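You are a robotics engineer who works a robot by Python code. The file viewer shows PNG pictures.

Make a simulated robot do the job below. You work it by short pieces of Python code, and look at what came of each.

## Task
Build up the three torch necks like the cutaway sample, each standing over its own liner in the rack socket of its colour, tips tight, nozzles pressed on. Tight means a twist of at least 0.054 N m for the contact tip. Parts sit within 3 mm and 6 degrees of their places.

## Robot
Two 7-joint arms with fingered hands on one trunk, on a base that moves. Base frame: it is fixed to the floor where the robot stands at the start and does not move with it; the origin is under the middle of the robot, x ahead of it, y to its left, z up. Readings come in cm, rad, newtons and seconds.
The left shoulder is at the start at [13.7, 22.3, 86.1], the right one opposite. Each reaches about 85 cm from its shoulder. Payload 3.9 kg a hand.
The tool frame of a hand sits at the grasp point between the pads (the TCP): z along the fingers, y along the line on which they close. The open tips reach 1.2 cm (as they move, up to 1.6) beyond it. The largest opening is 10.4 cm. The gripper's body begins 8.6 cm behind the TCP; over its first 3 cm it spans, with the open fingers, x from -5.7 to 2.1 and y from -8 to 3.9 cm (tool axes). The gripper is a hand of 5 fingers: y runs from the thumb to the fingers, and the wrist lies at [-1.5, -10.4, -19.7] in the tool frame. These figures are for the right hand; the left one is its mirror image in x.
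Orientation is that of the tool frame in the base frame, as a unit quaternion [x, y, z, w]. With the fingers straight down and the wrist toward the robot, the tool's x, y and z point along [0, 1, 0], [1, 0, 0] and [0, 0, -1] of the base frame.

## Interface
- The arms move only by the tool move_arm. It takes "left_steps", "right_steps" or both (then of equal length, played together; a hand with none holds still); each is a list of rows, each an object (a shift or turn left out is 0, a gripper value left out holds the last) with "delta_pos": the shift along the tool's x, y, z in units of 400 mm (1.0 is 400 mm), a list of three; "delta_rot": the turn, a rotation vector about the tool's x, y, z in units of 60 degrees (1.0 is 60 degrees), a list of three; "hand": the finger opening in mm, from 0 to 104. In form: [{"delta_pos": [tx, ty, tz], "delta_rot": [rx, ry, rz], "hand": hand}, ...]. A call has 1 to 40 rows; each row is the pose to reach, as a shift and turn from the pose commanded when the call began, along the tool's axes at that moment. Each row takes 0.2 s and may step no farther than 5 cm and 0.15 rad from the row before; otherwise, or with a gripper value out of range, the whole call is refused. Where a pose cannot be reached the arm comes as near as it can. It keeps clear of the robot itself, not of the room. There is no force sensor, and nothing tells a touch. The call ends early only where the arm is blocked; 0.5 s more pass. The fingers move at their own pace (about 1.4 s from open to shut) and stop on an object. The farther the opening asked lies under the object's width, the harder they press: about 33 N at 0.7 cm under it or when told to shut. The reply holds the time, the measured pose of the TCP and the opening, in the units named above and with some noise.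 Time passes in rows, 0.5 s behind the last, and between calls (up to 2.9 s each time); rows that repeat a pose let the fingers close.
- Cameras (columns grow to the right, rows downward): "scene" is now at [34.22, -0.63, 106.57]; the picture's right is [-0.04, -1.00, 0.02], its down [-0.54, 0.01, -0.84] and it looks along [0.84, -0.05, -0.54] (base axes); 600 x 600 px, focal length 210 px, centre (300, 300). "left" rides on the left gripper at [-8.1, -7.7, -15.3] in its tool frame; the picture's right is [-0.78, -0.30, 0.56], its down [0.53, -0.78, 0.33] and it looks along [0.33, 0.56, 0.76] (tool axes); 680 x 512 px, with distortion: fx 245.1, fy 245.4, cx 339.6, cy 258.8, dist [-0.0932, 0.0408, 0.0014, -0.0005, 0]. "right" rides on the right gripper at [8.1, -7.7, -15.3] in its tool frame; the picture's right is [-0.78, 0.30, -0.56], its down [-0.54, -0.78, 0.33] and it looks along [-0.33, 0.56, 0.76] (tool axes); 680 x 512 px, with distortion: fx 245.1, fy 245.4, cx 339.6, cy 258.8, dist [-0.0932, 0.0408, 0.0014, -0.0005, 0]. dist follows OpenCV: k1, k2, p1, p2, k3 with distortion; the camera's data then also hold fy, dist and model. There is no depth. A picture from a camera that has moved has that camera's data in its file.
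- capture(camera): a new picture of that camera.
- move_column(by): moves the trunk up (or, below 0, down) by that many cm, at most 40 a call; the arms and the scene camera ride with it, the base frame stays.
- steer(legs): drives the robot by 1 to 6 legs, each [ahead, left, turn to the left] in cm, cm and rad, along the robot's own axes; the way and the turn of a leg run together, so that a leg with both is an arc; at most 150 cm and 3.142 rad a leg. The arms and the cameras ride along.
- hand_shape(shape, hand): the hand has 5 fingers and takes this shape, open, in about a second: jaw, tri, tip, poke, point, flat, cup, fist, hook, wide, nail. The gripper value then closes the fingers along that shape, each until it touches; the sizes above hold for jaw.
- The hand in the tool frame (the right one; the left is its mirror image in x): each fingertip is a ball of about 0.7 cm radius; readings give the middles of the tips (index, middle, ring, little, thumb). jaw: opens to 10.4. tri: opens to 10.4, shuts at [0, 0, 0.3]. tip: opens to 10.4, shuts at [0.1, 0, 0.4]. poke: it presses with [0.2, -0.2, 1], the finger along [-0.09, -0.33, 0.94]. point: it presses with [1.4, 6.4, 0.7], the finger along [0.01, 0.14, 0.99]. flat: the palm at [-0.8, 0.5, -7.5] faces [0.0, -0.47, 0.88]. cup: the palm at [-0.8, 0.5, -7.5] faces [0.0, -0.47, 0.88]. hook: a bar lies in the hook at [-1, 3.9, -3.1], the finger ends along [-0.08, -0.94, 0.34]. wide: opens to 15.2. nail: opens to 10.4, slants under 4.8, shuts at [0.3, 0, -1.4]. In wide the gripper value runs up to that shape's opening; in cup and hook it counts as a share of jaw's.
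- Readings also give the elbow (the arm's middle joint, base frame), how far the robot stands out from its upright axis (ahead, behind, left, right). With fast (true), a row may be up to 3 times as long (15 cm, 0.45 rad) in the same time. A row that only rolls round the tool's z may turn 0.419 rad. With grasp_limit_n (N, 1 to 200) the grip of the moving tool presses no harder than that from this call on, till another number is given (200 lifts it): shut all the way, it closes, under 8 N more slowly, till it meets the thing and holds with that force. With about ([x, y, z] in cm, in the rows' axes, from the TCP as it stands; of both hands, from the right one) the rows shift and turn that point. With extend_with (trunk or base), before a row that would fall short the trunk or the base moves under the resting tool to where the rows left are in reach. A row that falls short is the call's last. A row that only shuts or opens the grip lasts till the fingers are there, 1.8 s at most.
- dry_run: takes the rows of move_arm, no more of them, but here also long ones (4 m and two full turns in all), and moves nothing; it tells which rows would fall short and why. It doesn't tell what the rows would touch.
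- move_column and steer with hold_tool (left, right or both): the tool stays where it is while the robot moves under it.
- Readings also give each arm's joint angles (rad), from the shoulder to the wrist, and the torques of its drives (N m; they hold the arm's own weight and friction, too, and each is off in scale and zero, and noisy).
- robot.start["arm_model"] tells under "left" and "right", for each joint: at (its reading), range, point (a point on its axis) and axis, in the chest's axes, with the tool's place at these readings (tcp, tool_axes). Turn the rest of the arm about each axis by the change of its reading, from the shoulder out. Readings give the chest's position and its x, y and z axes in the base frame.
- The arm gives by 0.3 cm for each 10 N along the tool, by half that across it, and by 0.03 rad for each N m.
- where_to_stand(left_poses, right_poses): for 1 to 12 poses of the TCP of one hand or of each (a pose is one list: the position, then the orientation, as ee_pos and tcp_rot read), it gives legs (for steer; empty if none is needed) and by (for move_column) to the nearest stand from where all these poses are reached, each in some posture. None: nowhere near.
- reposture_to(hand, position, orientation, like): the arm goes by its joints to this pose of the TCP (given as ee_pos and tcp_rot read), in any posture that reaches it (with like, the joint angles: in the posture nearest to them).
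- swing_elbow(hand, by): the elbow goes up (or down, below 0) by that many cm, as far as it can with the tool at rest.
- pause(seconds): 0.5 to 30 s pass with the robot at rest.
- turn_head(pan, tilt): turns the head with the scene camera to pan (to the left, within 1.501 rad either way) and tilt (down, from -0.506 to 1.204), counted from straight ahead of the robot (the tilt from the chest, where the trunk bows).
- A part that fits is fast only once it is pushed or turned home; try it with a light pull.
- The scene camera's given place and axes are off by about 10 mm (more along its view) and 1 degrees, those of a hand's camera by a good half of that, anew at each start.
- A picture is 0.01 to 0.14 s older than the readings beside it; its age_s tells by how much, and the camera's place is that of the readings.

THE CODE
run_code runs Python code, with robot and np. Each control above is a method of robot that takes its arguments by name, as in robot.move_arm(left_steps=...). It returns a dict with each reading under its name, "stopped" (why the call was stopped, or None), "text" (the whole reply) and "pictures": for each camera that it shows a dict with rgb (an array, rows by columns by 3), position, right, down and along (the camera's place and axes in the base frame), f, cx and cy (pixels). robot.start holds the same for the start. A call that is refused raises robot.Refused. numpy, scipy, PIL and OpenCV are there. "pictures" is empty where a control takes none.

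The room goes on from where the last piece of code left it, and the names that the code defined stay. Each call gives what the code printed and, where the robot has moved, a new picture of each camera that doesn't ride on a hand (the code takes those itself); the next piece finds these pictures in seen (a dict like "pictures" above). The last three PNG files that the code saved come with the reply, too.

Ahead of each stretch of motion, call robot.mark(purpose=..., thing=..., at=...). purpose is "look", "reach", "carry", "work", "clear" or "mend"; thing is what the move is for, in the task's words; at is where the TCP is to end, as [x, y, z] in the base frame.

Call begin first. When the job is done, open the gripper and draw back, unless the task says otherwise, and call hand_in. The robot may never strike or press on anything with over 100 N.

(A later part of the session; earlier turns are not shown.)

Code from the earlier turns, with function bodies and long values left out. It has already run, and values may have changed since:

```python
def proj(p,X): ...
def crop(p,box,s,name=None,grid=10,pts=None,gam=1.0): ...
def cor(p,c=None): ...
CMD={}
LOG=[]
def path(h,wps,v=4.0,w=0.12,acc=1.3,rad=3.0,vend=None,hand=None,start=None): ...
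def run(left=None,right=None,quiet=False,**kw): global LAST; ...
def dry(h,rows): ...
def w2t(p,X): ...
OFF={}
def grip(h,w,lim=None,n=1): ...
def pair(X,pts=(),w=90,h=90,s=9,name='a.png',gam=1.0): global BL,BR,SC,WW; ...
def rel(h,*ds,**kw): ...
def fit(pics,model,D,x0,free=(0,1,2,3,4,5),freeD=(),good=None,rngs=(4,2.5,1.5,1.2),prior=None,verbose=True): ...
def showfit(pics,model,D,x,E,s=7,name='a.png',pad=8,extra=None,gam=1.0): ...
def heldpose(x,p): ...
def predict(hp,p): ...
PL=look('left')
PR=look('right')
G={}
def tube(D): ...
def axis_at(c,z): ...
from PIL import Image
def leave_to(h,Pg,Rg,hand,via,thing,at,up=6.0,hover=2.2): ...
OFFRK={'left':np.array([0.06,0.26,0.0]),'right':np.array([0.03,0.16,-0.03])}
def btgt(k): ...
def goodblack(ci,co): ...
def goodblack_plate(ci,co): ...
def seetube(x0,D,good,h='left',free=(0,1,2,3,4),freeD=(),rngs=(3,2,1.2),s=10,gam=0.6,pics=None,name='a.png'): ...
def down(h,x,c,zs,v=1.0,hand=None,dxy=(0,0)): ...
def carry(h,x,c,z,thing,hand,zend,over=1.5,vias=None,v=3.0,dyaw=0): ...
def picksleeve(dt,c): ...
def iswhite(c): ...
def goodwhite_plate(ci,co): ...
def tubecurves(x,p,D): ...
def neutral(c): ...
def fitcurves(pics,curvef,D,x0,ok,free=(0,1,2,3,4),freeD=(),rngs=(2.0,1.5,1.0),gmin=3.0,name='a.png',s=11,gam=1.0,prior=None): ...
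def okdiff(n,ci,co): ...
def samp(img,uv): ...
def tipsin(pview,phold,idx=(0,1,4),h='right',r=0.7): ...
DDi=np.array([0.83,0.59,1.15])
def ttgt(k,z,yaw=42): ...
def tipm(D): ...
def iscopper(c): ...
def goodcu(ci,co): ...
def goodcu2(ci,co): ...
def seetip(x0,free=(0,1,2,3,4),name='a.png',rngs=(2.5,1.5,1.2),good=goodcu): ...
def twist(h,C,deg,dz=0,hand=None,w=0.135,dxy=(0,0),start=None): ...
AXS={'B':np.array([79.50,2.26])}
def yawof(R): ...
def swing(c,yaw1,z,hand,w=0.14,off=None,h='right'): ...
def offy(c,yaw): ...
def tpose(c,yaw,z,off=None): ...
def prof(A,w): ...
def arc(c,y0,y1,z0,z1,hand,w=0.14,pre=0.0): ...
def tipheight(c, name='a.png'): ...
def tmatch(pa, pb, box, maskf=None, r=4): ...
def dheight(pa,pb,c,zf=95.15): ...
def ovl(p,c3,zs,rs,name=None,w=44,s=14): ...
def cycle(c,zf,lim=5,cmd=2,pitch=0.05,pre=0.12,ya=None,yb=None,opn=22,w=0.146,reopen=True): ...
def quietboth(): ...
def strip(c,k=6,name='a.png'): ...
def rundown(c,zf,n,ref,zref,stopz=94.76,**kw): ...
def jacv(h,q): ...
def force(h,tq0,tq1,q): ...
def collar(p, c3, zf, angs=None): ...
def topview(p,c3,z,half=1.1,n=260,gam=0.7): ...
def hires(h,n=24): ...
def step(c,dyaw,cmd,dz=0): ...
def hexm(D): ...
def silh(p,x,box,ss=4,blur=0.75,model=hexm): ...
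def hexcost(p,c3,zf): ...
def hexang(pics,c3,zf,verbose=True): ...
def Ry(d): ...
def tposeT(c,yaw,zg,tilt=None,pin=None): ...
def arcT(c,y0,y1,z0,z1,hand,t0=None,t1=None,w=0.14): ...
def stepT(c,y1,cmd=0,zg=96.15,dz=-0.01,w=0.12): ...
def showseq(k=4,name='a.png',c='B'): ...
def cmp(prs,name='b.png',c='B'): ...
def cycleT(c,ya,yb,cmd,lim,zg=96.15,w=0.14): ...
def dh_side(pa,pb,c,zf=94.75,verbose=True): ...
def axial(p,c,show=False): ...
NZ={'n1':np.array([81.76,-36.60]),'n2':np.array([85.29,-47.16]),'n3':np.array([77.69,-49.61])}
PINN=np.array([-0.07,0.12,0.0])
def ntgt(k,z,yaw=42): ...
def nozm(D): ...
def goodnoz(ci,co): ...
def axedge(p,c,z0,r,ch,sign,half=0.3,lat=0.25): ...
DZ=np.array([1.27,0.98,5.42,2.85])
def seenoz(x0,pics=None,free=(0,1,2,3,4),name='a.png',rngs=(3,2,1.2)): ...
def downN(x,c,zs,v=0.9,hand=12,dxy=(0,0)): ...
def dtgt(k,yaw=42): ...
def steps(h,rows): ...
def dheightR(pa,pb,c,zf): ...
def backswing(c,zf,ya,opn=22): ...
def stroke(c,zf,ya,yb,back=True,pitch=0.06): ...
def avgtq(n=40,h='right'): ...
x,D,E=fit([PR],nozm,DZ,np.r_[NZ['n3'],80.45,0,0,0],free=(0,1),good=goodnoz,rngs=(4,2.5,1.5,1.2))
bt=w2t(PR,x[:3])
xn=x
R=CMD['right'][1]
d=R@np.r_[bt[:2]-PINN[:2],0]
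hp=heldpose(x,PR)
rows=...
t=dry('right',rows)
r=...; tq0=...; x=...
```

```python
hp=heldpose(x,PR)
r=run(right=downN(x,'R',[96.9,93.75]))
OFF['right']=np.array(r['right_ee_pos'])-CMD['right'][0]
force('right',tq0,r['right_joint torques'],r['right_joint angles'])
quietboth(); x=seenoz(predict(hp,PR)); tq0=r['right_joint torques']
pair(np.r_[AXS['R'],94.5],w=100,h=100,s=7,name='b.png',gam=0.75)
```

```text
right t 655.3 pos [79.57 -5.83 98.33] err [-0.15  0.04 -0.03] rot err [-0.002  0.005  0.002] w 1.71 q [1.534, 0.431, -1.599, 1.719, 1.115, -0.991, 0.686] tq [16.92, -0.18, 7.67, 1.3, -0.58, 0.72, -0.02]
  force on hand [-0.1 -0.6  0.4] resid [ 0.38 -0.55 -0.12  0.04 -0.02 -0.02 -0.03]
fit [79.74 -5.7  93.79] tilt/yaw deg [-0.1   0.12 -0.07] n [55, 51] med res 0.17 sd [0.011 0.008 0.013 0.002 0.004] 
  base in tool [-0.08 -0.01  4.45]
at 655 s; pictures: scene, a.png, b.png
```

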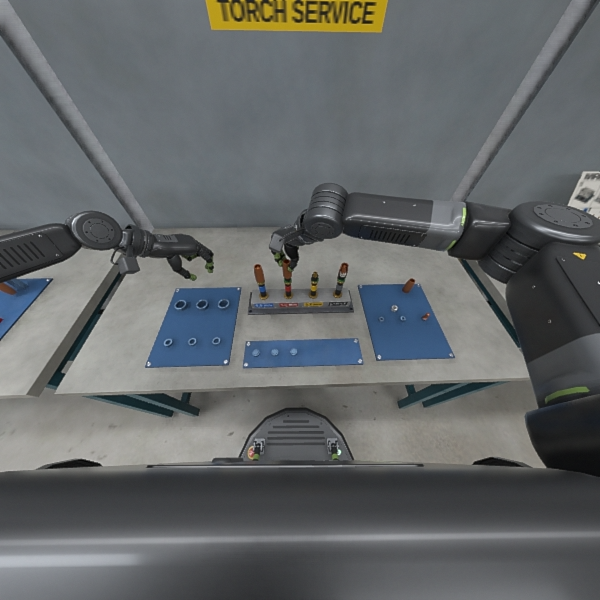

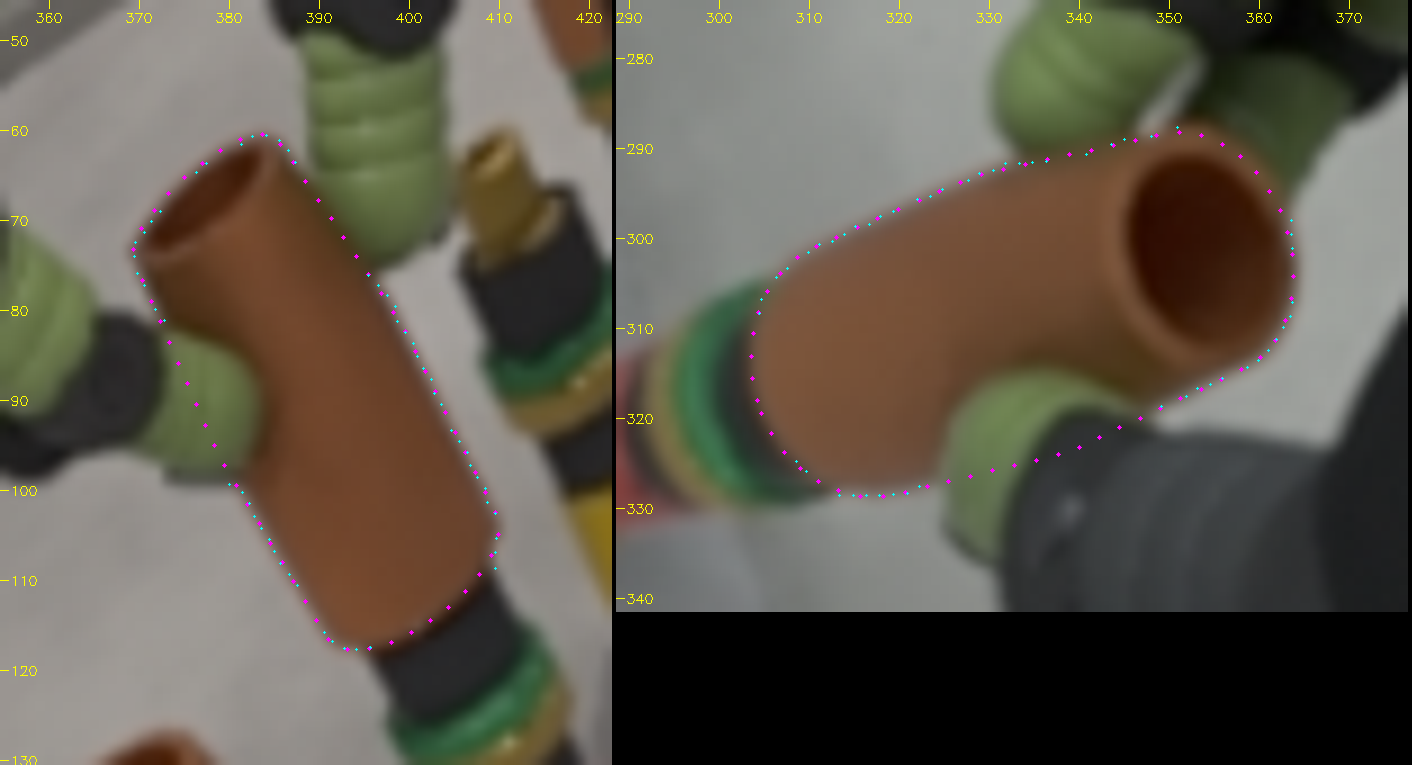

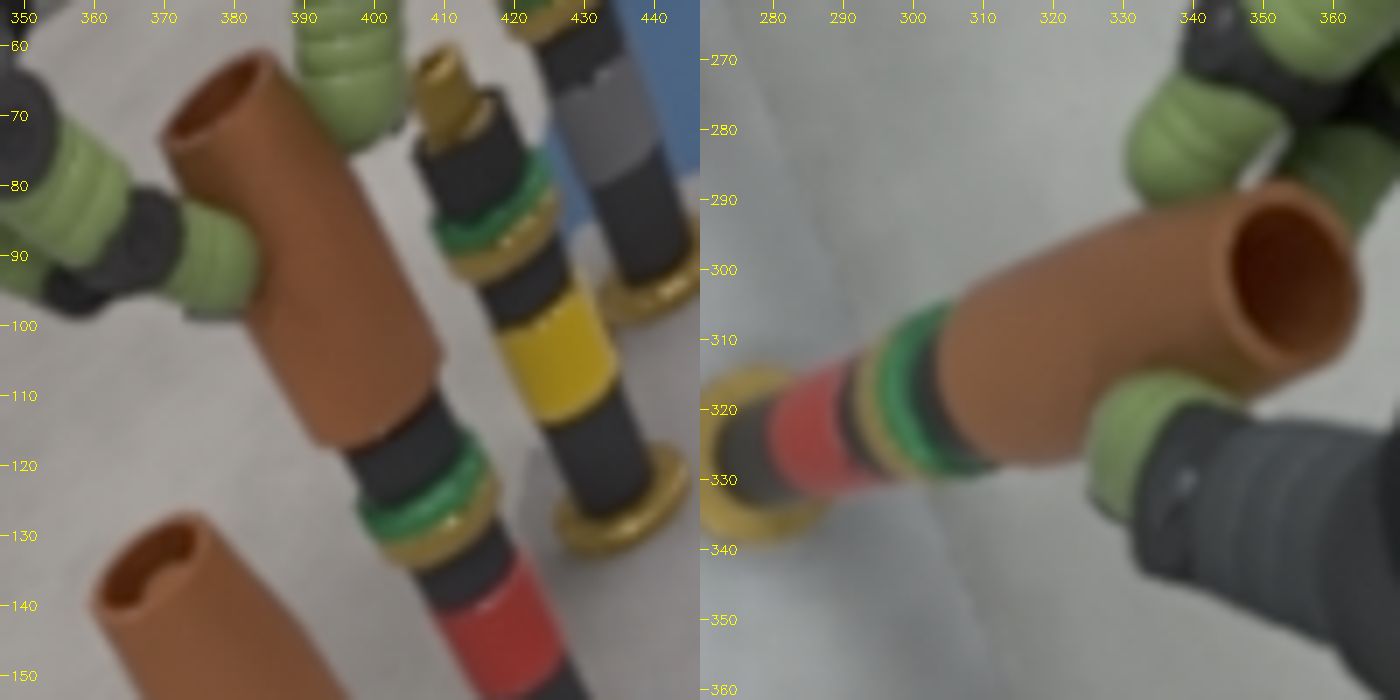

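```python
hp=heldpose(x,PR)
r=run(right=downN(x,'R',[93.6,92.7],v=0.35))
force('right',tq0,r['right_joint torques'],r['right_joint angles'])
quietboth(); x=seenoz(predict(hp,PR))
print(r['right_fingertips'])
```

```text
right t 656.3 pos [79.63 -5.87 97.48] err [-0.13  0.02  0.21] rot err [-0.003  0.005  0.002] w 1.7 q [1.518, 0.429, -1.606, 1.714, 1.094, -0.979, 0.689] tq [15.32, -0.4, 6.26, 1.11, -0.38, 0.41, -0.13]
  force on hand [0.1 0.1 3.4] resid [ 0.03 -0.32  0.05 -0.11  0.04  0.02 -0.08]
fit [79.77 -5.72 92.99] tilt/yaw deg [-0.51  0.44 -0.06] n [55, 51] med res 0.15 sd [0.009 0.009 0.012 0.003 0.003] 
  base in tool [-0.1  -0.03  4.44]
[[0.87, 1.47, 0.35], [-0.82, 1.51, 0.38], [-2.56, -0.51, -6.51], [-3.7, -0.47, -7.07], [-0.05, -1.69, 0.33]]
at 656 s; pictures: scene, a.png
```

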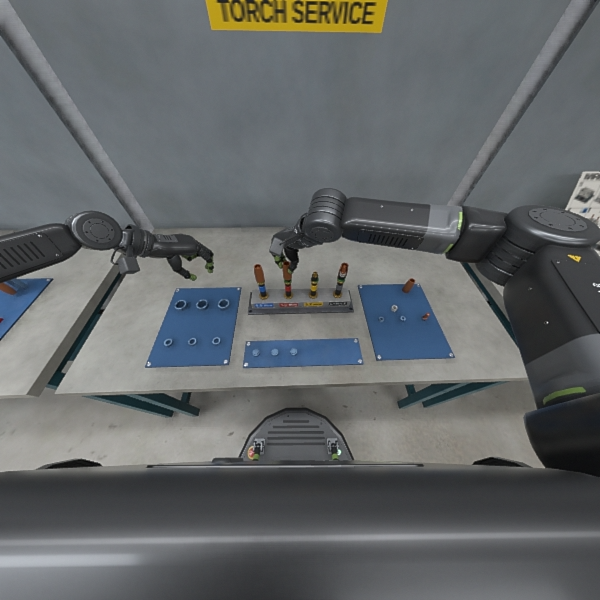

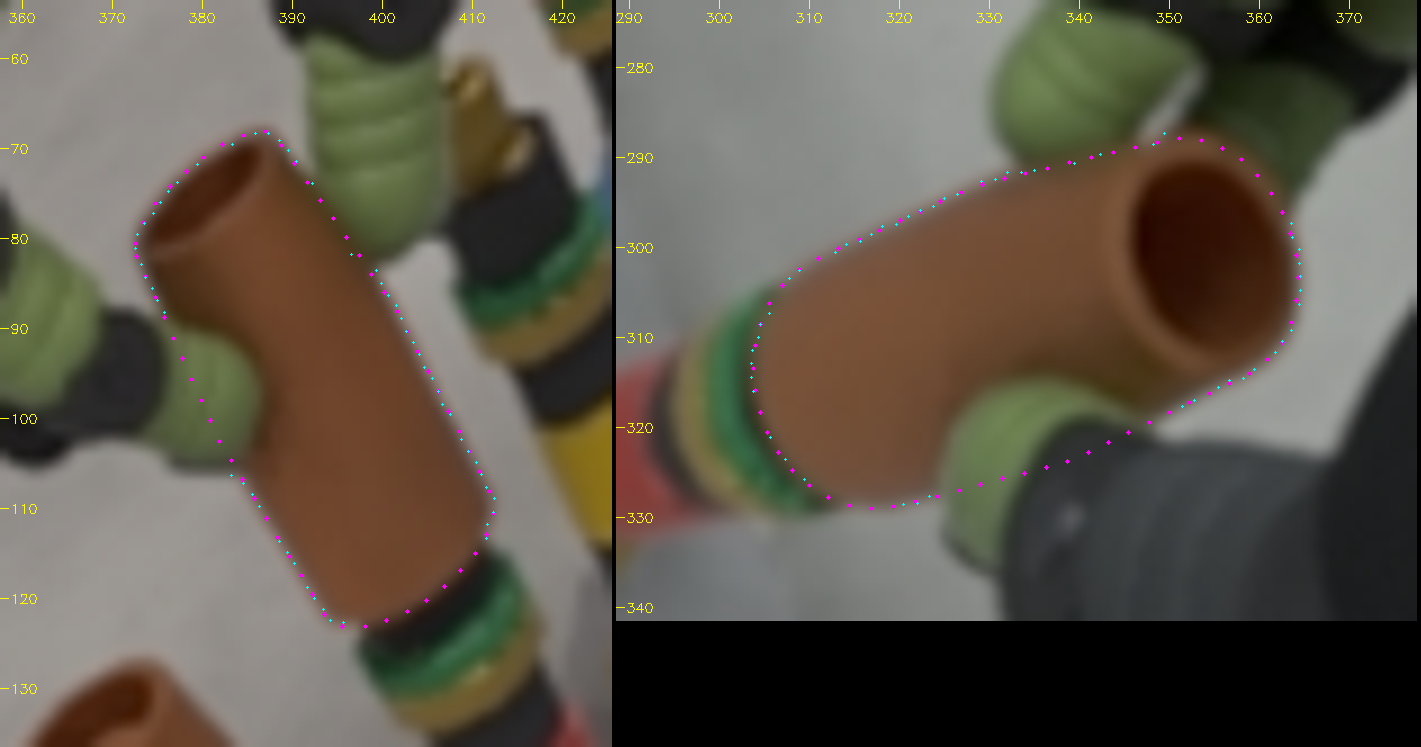

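```python
robot.mark(purpose='work',thing='nozzle of the red torch',at=[79.65,-5.87,96.4])
hp=heldpose(x,PR)
r=grip('right',6,18)
r=run(right=rel('right',(0,0,-1.8),v=0.3,acc=0.3,hand=6))
force('right',tq0,r['right_joint torques'],r['right_joint angles'])
quietboth(); x=seenoz(np.r_[AXS['R'],92.15,0,0,0])
print(r['right_fingertips'])
pair(np.r_[AXS['R'],94.0],w=100,h=100,s=7,name='b.png',gam=0.75)
```

```text
right t 656.9 pos [79.63 -5.85 97.45] err [-0.13  0.04  0.18] rot err [-0.003  0.005  0.002] w 1.55 q [1.518, 0.429, -1.606, 1.712, 1.096, -0.979, 0.688] tq [15.2, 0.34, 6.34, 1.15, -0.38, 0.36, -0.12]
  tips [0.87, 1.47, 0.35] [-0.91, 1.52, 0.42] [0.0, -1.67, 0.35]
right t 658.6 pos [79.76 -5.72 96.45] err [-0.    0.17  0.98] rot err [ 0.003 -0.007  0.002] w 1.58 q [1.506, 0.426, -1.627, 1.703, 1.072, -0.948, 0.7] tq [8.84, 0.05, 0.66, 0.81, 0.03, -0.74, -0.15]
  force on hand [-0.6 -0.3 16.9] resid [-0.1  -0.08  0.02  0.15 -0.05 -0.03  0.02]
fit [79.81 -5.71 91.98] tilt/yaw deg [-0.71  1.72  0.  ] n [48, 49] med res 0.16 sd [0.011 0.009 0.013 0.003 0.004] 
  base in tool [-0.12 -0.13  4.4 ]
[[0.89, 1.28, 0.39], [-1.08, 1.43, 0.27], [-2.56, -0.51, -6.51], [-3.7, -0.47, -7.07], [0.04, -1.67, 0.3]]
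at 659 s; pictures: scene, a.png, b.png
```

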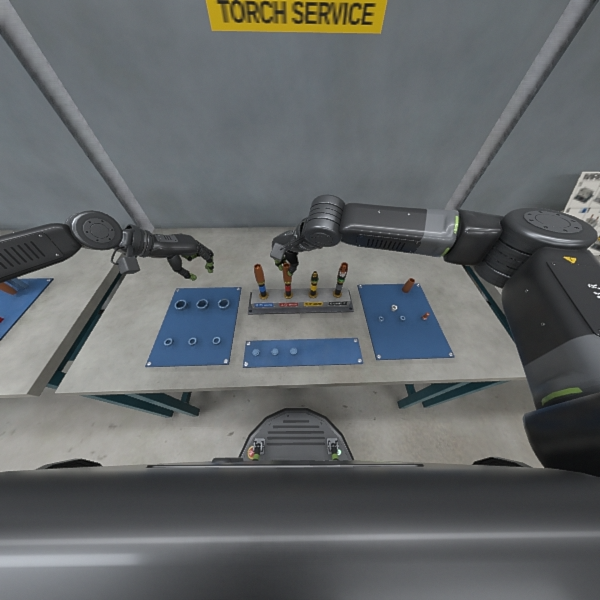

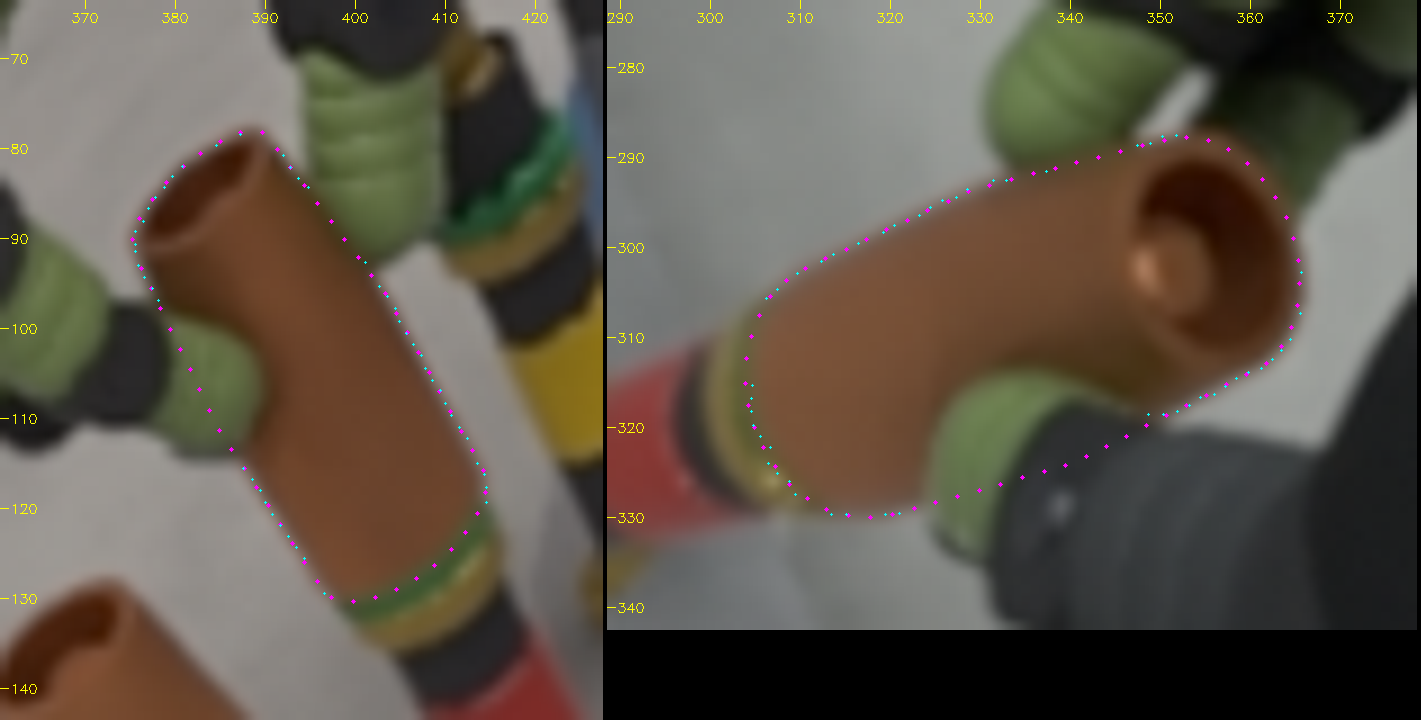

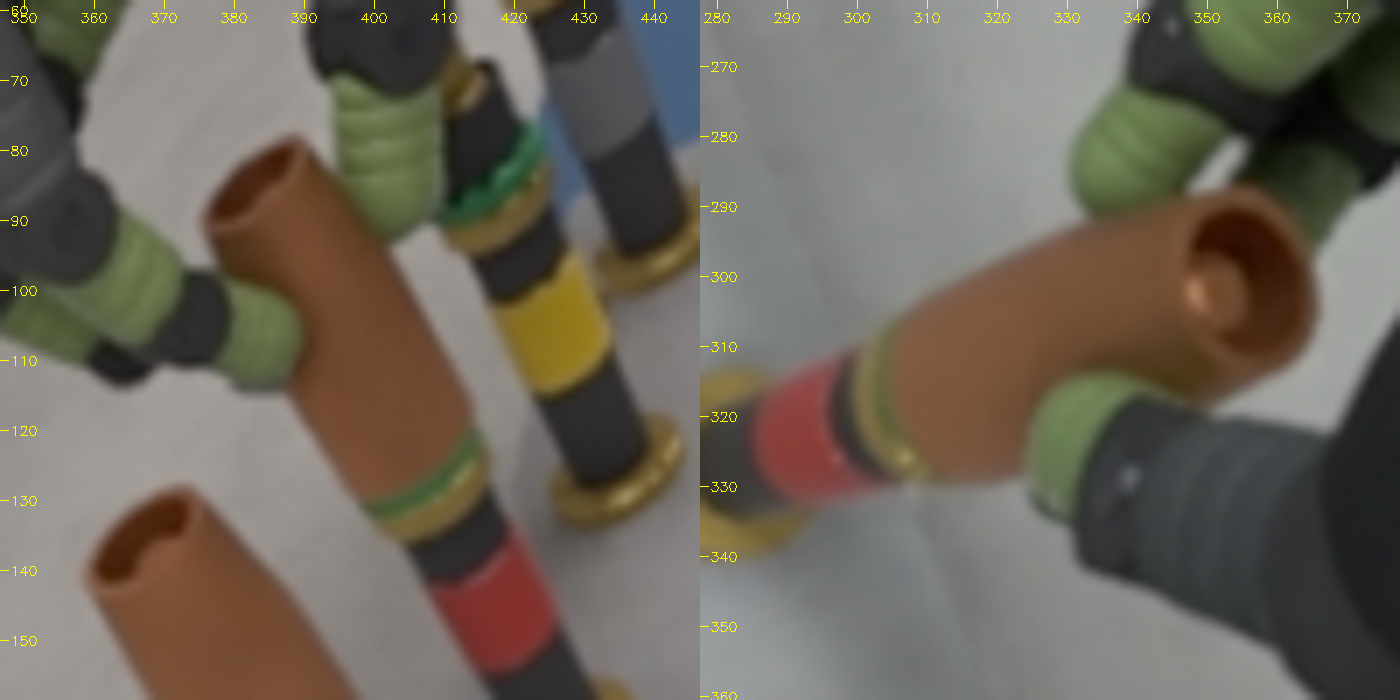

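```python
robot.mark(purpose='clear',thing='nozzle of the red torch',at=[79.7,-5.9,100.5])
rows=rel('right',(0,0,0.95),v=0.4,acc=0.3,hand=6); rows+=[rows[-1][:2]+(33,)]
r=run(right=rows)
quietboth(); x=seenoz(np.r_[AXS['R'],92.05,0,0,0],name='b.png')
T=dtgt('d1'); Pg=T-np.array([0.03,0.14,-0.05]); P0,R0=CMD['right']
rows=path('right',[(P0+(0,0,4.0),42),(np.array([74.5,-12,101.8]),42),(np.array([73,-24,99.5]),42),(Pg+(-1.2,3.5,7),42),(Pg+(0,0,3.8),42),(Pg+(0,0,2.2),42)],v=4,acc=0.9,rad=2.0,hand=33)
rows=[(p,R_,33 if i<4 else 30) for i,(p,R_,_) in enumerate(rows)]
print(np.array([r_[0] for r_ in rows]).round(1).tolist()); t=dry('right',rows); print(t)
if t.startswith('every') and not r['stopped'] and r['right_width']>2.9:
    robot.mark(purpose='reach',thing='diffuser for the yellow torch',at=[float(v) for v in Pg])
    r=run(right=rows)
    OFF['right']=np.array(r['right_ee_pos'])-CMD['right'][0]
    quietboth()
    print(DDi,G['d1'])
    x,D,E=fit([PR],tube,[0.85,1.2],np.r_[G['d1'][:2],80.45,0,0,0],free=(0,1),good=goodwhite_plate,rngs=(4,2.5,1.5,1.2))
    showfit([PR],tube,D,x,E,s=12,pad=25,gam=0.8)
    bt=w2t(PR,x[:3]); print(bt); xd=x
```

```text
right t 660.9 pos [79.76 -5.9  96.44] err [-0.   -0.01  0.02] rot err [-0.003  0.005  0.004] w 3.34 q [1.51, 0.431, -1.625, 1.71, 1.08, -0.96, 0.696] tq [17.1, -0.3, 7.55, 1.54, -0.45, 0.59, -0.05]
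fit [79.76 -5.7  92.09] tilt/yaw deg [0.3  1.22 0.  ] n [58, 56] med res 0.15 sd [0.011 0.01  0.014 0.003 0.003] 
  base in tool [-0.    0.03  4.28]
[[79.8, -5.9, 97.0], [79.8, -5.9, 98.4], [79.4, -6.3, 100.2], [77.7, -8.3, 101.0], [75.3, -11.1, 101.6], [74.2, -14.5, 101.3], [73.7, -18.2, 100.6], [73.3, -21.9, 99.9], [73.3, -25.2, 98.5], [73.8, -28.2, 96.2], [74.4, -31.1, 93.8], [75.0, -34.0, 91.5], [75.6, -36.9, 89.2], [76.3, -39.1, 87.3], [76.8, -40.5, 85.7], [76.9, -40.9, 84.5], [76.9, -41.0, 84.0]]
every row is in reach
right fingertips at the last pose, as now bent (base frame): [[78.1, -38.6, 83.6], [79.2, -40.0, 83.6], [78.1, -43.2, 89.8], [78.7, -44.1, 90.3], [75.0, -42.6, 83.7]]
right t 665.5 pos [ 76.84 -40.96  83.95] err [-0.07 -0.01 -0.02] rot err [-0.002  0.001  0.002] w 3.09 q [1.229, 1.187, -1.669, 1.637, 1.674, -0.539, -0.431] tq [12.06, 3.72, 6.74, 1.91, -0.01, 0.68, -0.03]
[0.83 0.59 1.15] [ 77.101 -40.763  80.45    0.      0.      0.   ]
fit [ 77.06 -40.76  80.45] tilt/yaw deg [0. 0. 0.] n [41] med res 0.11 sd [0.008 0.007] 
[-0.055  0.091  3.455]
at 666 s; pictures: scene, b.png, a.png
```

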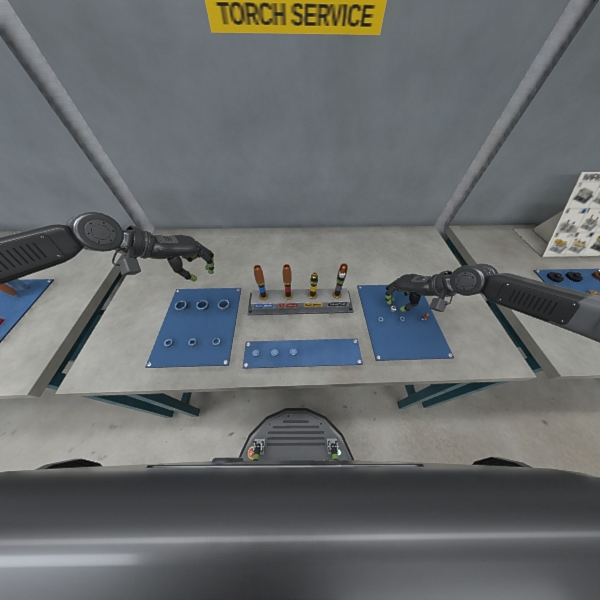

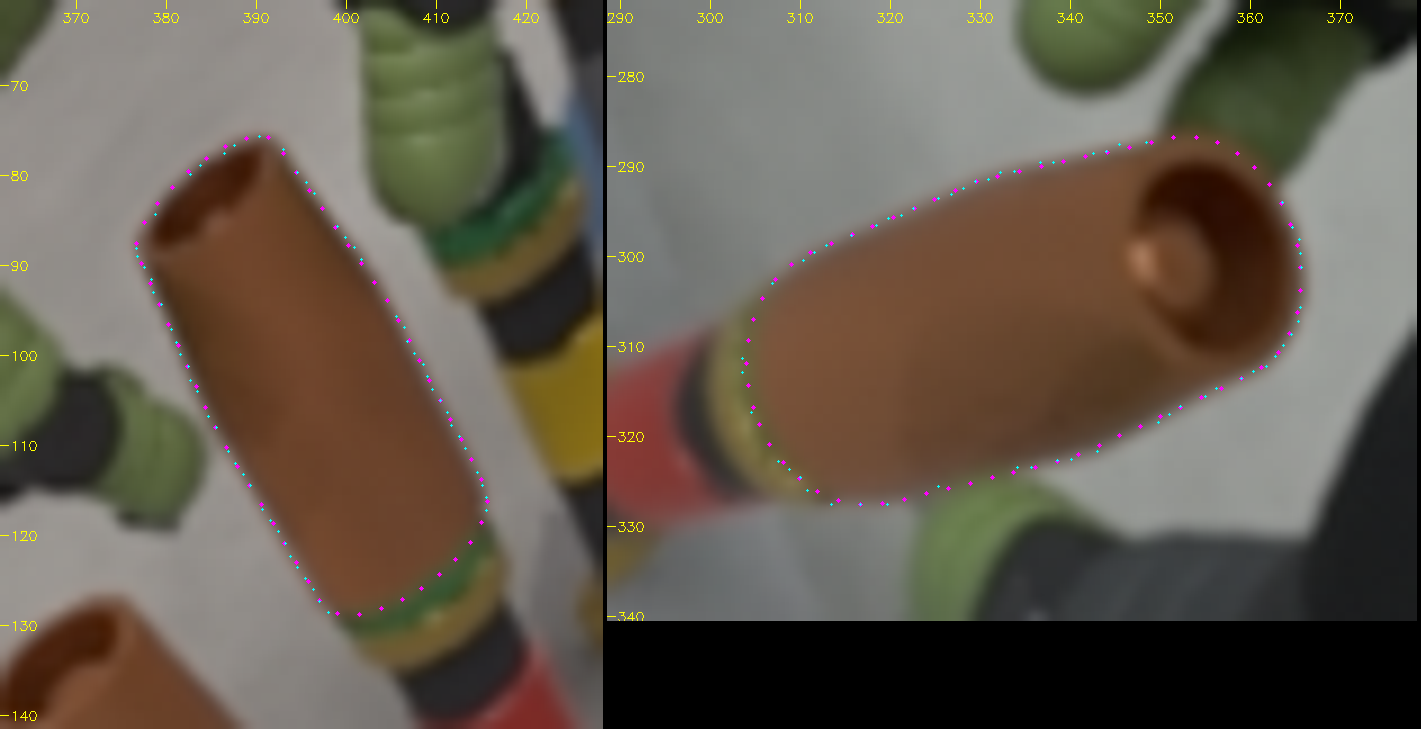

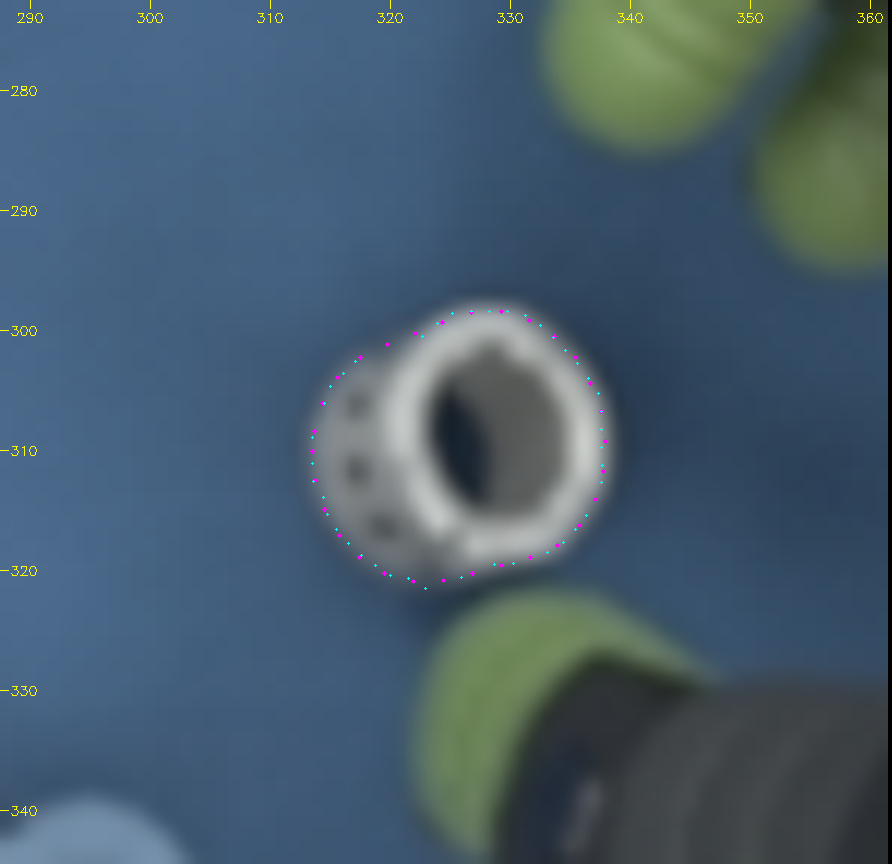

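```python
R=CMD['right'][1]; d=R@(bt-np.array([-0.05,0.14,1.27])); print(d)
r=run(right=rel('right',d*np.array([1,1,0.4]),d,v=0.8,acc=0.45,hand=30),quiet=True)
r=grip('right',9,5)
robot.mark(purpose='carry',thing='diffuser for the yellow torch',at=[80.0,-13.8,94.8])
r=run(right=rel('right',(0,0,2),v=0.9,acc=0.5,hand=9))
OFF['right']=np.array(r['right_ee_pos'])-CMD['right'][0]
quietboth()
x,D,E=fit([PR],tube,[0.85,1.2],np.r_[xd[:2],82.45,0,0,0],free=(0,1),good=goodwhite_plate,rngs=(3,2,1.2))
showfit([PR],tube,D,x,E,s=12,pad=25,gam=0.8); print(w2t(PR,x[:3]),r['right_fingertips'])
print(axis_at('Y',93.5),axis_at('Y',95.3),axis_at('R',95.3))
```

```text
[-0.033 -0.036 -2.185]
right t 667.5 pos [ 76.72 -40.84  81.77] err [-0.16  0.15 -0.02] rot err [-0.002  0.001  0.002] w 2.3 q [1.218, 1.161, -1.717, 1.6, 1.702, -0.482, -0.466] tq [11.28, 3.66, 6.63, 1.79, 0.1, 0.75, -0.11]
  tips [0.78, 1.51, 0.29] [-0.84, 1.6, 0.31] [0.16, -1.51, 0.18]
right t 668.8 pos [ 76.74 -40.95  83.71] err [-0.14  0.04 -0.08] rot err [0.    0.    0.002] w 1.21 q [1.25, 1.189, -1.702, 1.641, 1.682, -0.524, -0.431] tq [11.91, 4.15, 6.84, 2.07, 0.13, 0.58, -0.11]
fit [ 76.65 -41.66  82.45] tilt/yaw deg [0. 0. 0.] n [2] med res 0.0 sd [0.037 0.022] 
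[-0.509 -0.718  1.281] [[0.91, 1.36, 0.37], [-0.9, 1.33, 0.47], [-2.35, -0.69, -5.67], [-3.57, -0.74, -6.15], [-0.03, -1.19, 0.36]]
[ 80.119 -13.706  93.5  ] [ 80.124 -13.709  95.3  ] [79.806 -5.693 95.3  ]
at 669 s; pictures: scene, a.png
```

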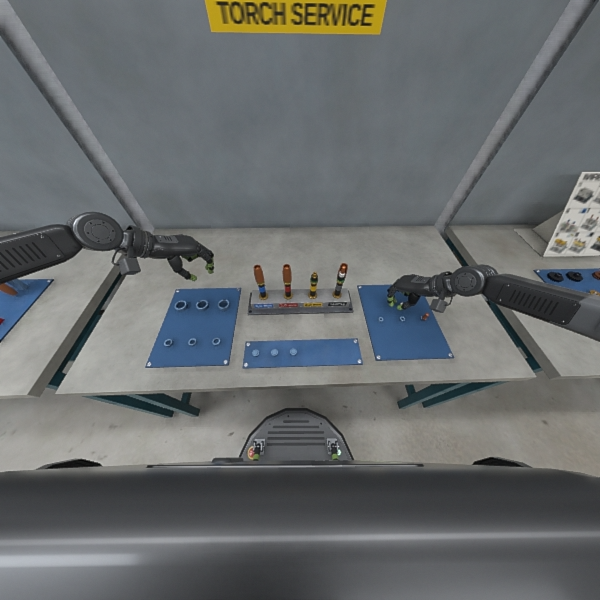

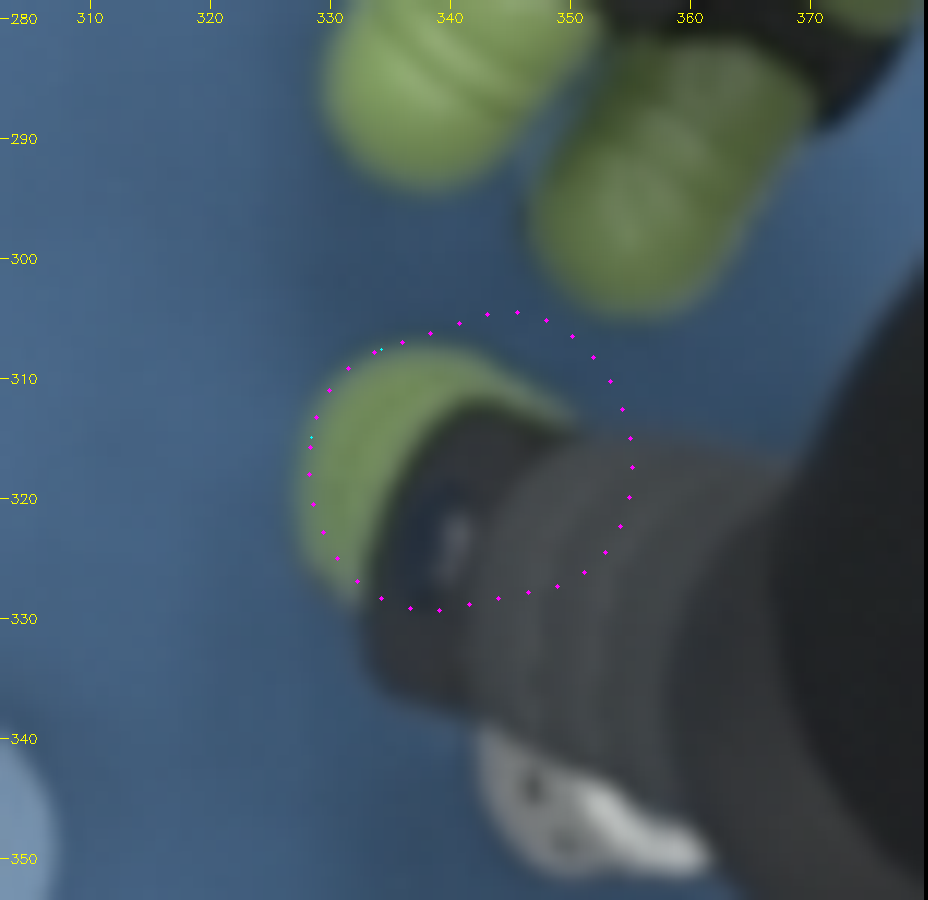

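```python
S_=robot.capture(camera='scene')['pictures']['scene']
a=crop(PR,(270,240,450,420),5,None,gam=0.8)
b=crop(S_,(370,275,440,335),12,None,gam=0.9)
Image.fromarray(a).save('a.png'); Image.fromarray(b).save('b.png')
u=proj(cor(PL),np.array([np.r_[xd[:2],81]]))[0]; print(u)
crop(PL,(u[0]-40,max(u[1]-35,0),u[0]+40,u[1]+35),11,'c.png',gam=0.8)
for r_ in LOG[-3:]: print(r_['time_s'],r_['right_width'],r_['right_ee_pos'],r_['right_fingertips'],r_['right_joint torques'])
```

```text
[480.001  32.559]
666.8 3.1 [77.01, -40.95, 81.83] [[0.95, 2.14, 0.44], [-0.92, 2.16, 0.38], [-2.47, -0.73, -5.57], [-3.57, -0.86, -6.18], [-0.03, -2.24, 0.36]] [10.83, 4.08, 6.19, 2.1, -0.06, 0.45, -0.03]
667.5 2.3 [76.72, -40.84, 81.77] [[0.78, 1.51, 0.29], [-0.84, 1.6, 0.31], [-2.54, -0.66, -5.78], [-3.63, -0.79, -6.41], [0.16, -1.51, 0.18]] [11.28, 3.66, 6.63, 1.79, 0.1, 0.75, -0.11]
668.8 1.21 [76.74, -40.95, 83.71] [[0.91, 1.36, 0.37], [-0.9, 1.33, 0.47], [-2.35, -0.69, -5.67], [-3.57, -0.74, -6.15], [-0.03, -1.19, 0.36]] [11.91, 4.15, 6.84, 2.07, 0.13, 0.58, -0.11]
at 669 s; pictures: a.png, b.png, c.png
```

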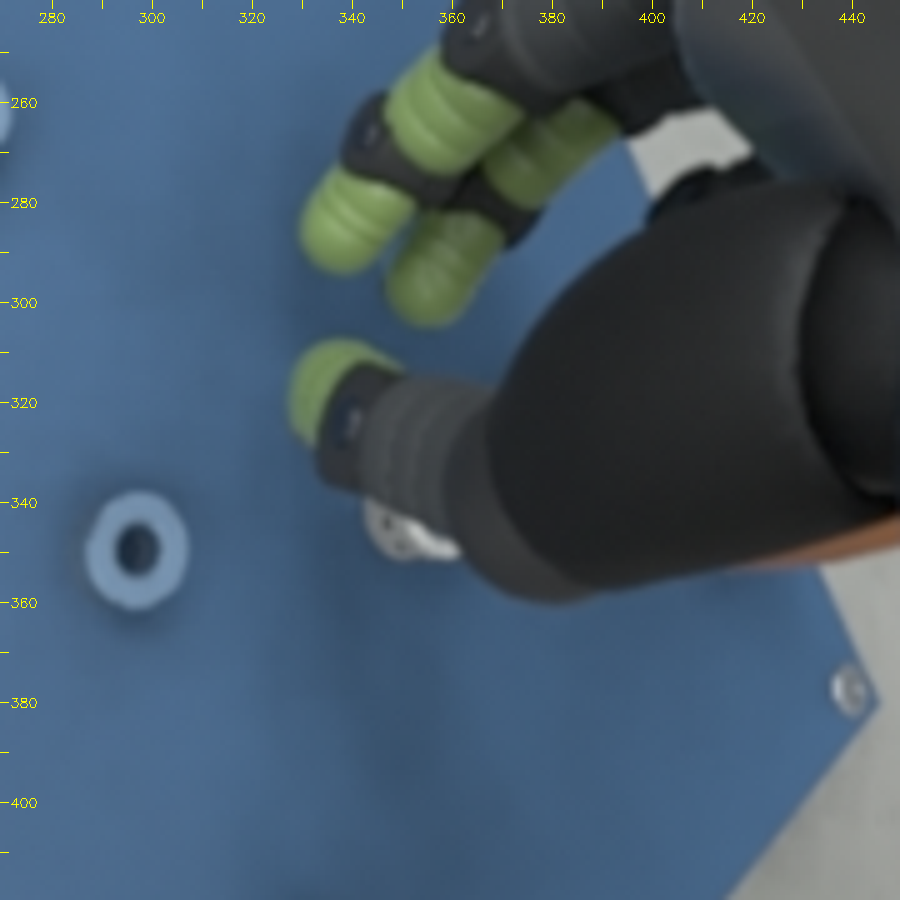

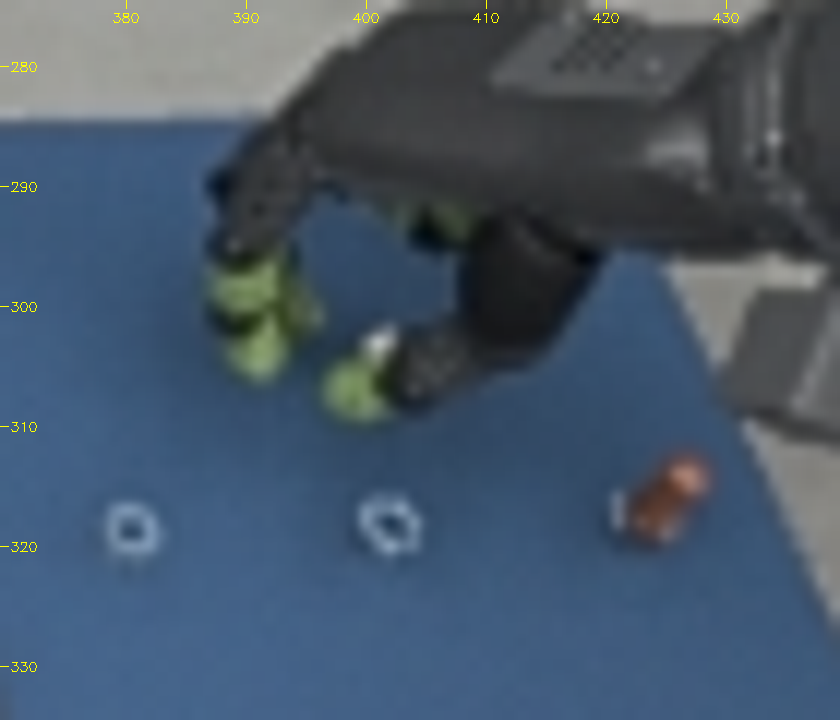

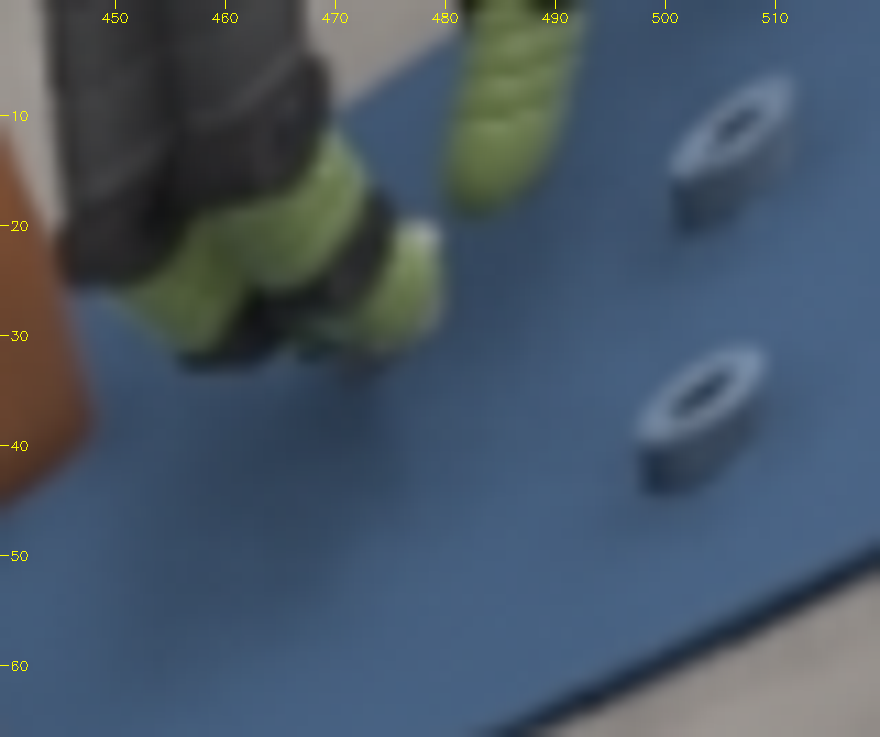

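```python
for i,r_ in enumerate(LOG):
    if 'right_ee_pos' in r_ and r_['time_s']>230 and r_['right_ee_pos'][2]<82.3 and r_['right_ee_pos'][1]<-25:
        f=r_['right_fingertips']; print(i,r_['time_s'],r_['right_width'],r_['right_ee_pos'],f[0],f[1],f[4],r_['right_joint torques'])
        if i+1<len(LOG) and LOG[i+1]['right_ee_pos'][2]>82.3:
            r2=LOG[i+1]; f=r2['right_fingertips']; print('   next',r2['time_s'],r2['right_width'],r2['right_ee_pos'],f[0],f[1],f[4],r2['right_joint torques'])
q=cor(PR)
best=None
for X in np.arange(75,80,0.1):
    for Y in np.arange(-47,-42,0.1):
        u=proj(q,np.array([[X,Y,80.45]]))[0]; e=np.linalg.norm(u-(351.5,341.5))
        if best is None or e<best[0]: best=(e,X,Y)
print(best)
x,D,E=fit([PR],tube,[0.85,1.2],np.r_[best[1:],80.45,0,0,0],free=(0,1),good=goodwhite_plate,rngs=(3,2,1.2))
showfit([PR],tube,D,x,E,s=12,pad=25,gam=0.8); xd2=x
print(proj(cor(PL),np.array([x[:3]+(0,0,1.2)])))
```

```text
114 253.9 2.77 [66.74, -45.01, 81.83] [0.89, 2.19, 0.4] [-0.93, 2.18, 0.41] [0.08, -2.27, 0.31] [5.16, 11.89, 4.69, 2.78, -0.11, 0.48, -0.06]
115 254.6 1.2 [66.59, -45.17, 81.9] [0.92, 1.26, 0.41] [-0.9, 1.26, 0.44] [0.05, -1.76, 0.36] [6.04, 10.8, 4.77, 2.8, -0.1, 0.55, -0.06]
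   next 256.2 1.07 [66.64, -44.96, 83.64] [0.92, 1.26, 0.41] [-0.78, 1.34, 0.36] [-0.01, -1.26, 0.27] [6.94, 12.11, 6.21, 2.68, 0.12, 0.63, -0.09]
178 487.0 2.91 [63.97, -49.58, 81.92] [0.87, 2.25, 0.42] [-0.97, 2.19, 0.33] [-0.03, -2.25, 0.36] [5.73, 2.87, 5.66, 1.81, 0.15, 0.48, -0.1]
179 488.3 1.13 [63.95, -49.6, 81.92] [0.87, 1.11, 0.45] [-0.78, 1.04, 0.29] [0.05, -1.42, 0.33] [6.1, 3.36, 5.81, 2.02, 0.14, 0.41, -0.05]
   next 489.6 1.2 [64.02, -49.34, 83.74] [0.87, 1.11, 0.45] [-0.78, 1.04, 0.29] [-0.03, -1.5, 0.24] [6.06, 3.06, 6.16, 2.17, 0.13, 0.4, -0.02]
224 666.8 3.1 [77.01, -40.95, 81.83] [0.95, 2.14, 0.44] [-0.92, 2.16, 0.38] [-0.03, -2.24, 0.36] [10.83, 4.08, 6.19, 2.1, -0.06, 0.45, -0.03]
225 667.5 2.3 [76.72, -40.84, 81.77] [0.78, 1.51, 0.29] [-0.84, 1.6, 0.31] [0.16, -1.51, 0.18] [11.28, 3.66, 6.63, 1.79, 0.1, 0.75, -0.11]
   next 668.8 1.21 [76.74, -40.95, 83.71] [0.91, 1.36, 0.37] [-0.9, 1.33, 0.47] [-0.03, -1.19, 0.36] [11.91, 4.15, 6.84, 2.07, 0.13, 0.58, -0.11]
(np.float64(0.33543190784787036), np.float64(78.4999999999998), np.float64(-44.19999999999996))
fit [ 78.38 -44.15  80.45] tilt/yaw deg [0. 0. 0.] n [16] med res 0.12 sd [0.012 0.014] 
[[474.145  22.364]]
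at 669 s; pictures: a.png
```

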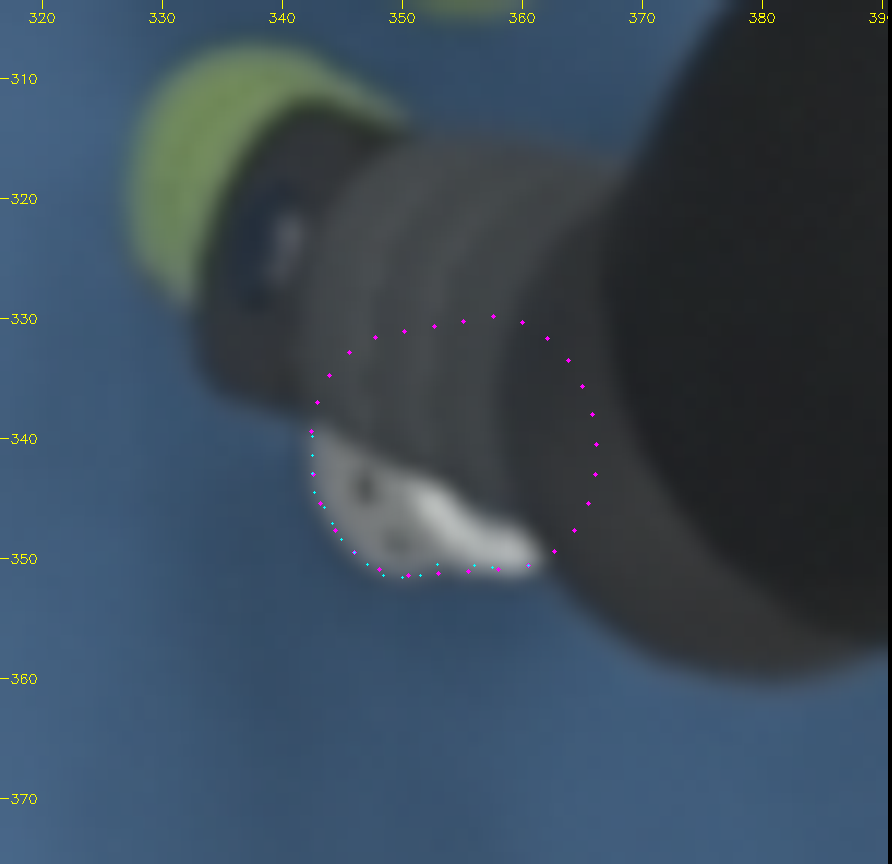

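```python
G['d1']=xd2.copy()
T=dtgt('d1'); Pg=T-np.array([-0.05,0.04,-0.02])
robot.mark(purpose='mend',thing='diffuser for the yellow torch',at=[float(v) for v in Pg])
P0,R0=CMD['right']
r=run(right=path('right',[((P0+Pg)/2+(0,0,1.5),42),(Pg+(0,0,2.2),42)],v=1.2,acc=0.5,rad=1.0,hand=30))
quietboth()
x,D,E=fit([PR],tube,[0.85,1.2],np.r_[G['d1'][:2],80.45,0,0,0],free=(0,1),good=goodwhite_plate,rngs=(4,2.5,1.5,1.2))
showfit([PR],tube,D,x,E,s=12,pad=25,gam=0.8)
bt=w2t(PR,x[:3]); print(bt,r['right_fingertips']); xd=x
```

```text
right t 670.3 pos [ 78.23 -44.18  83.95] err [-0.04  0.06  0.01] rot err [0.    0.    0.002] w 3.2 q [1.218, 1.187, -1.637, 1.524, 1.847, -0.581, -0.637] tq [11.55, 3.92, 6.9, 1.82, 0.14, 0.55, -0.03]
fit [ 78.37 -44.21  80.45] tilt/yaw deg [0. 0. 0.] n [31] med res 0.16 sd [0.008 0.008] 
[-0.187  0.004  3.513] [[0.82, 2.18, 0.37], [-0.84, 2.2, 0.34], [-2.59, -0.72, -5.51], [-3.57, -0.74, -6.15], [-0.04, -2.35, 0.23]]
at 670 s; pictures: scene, a.png
```

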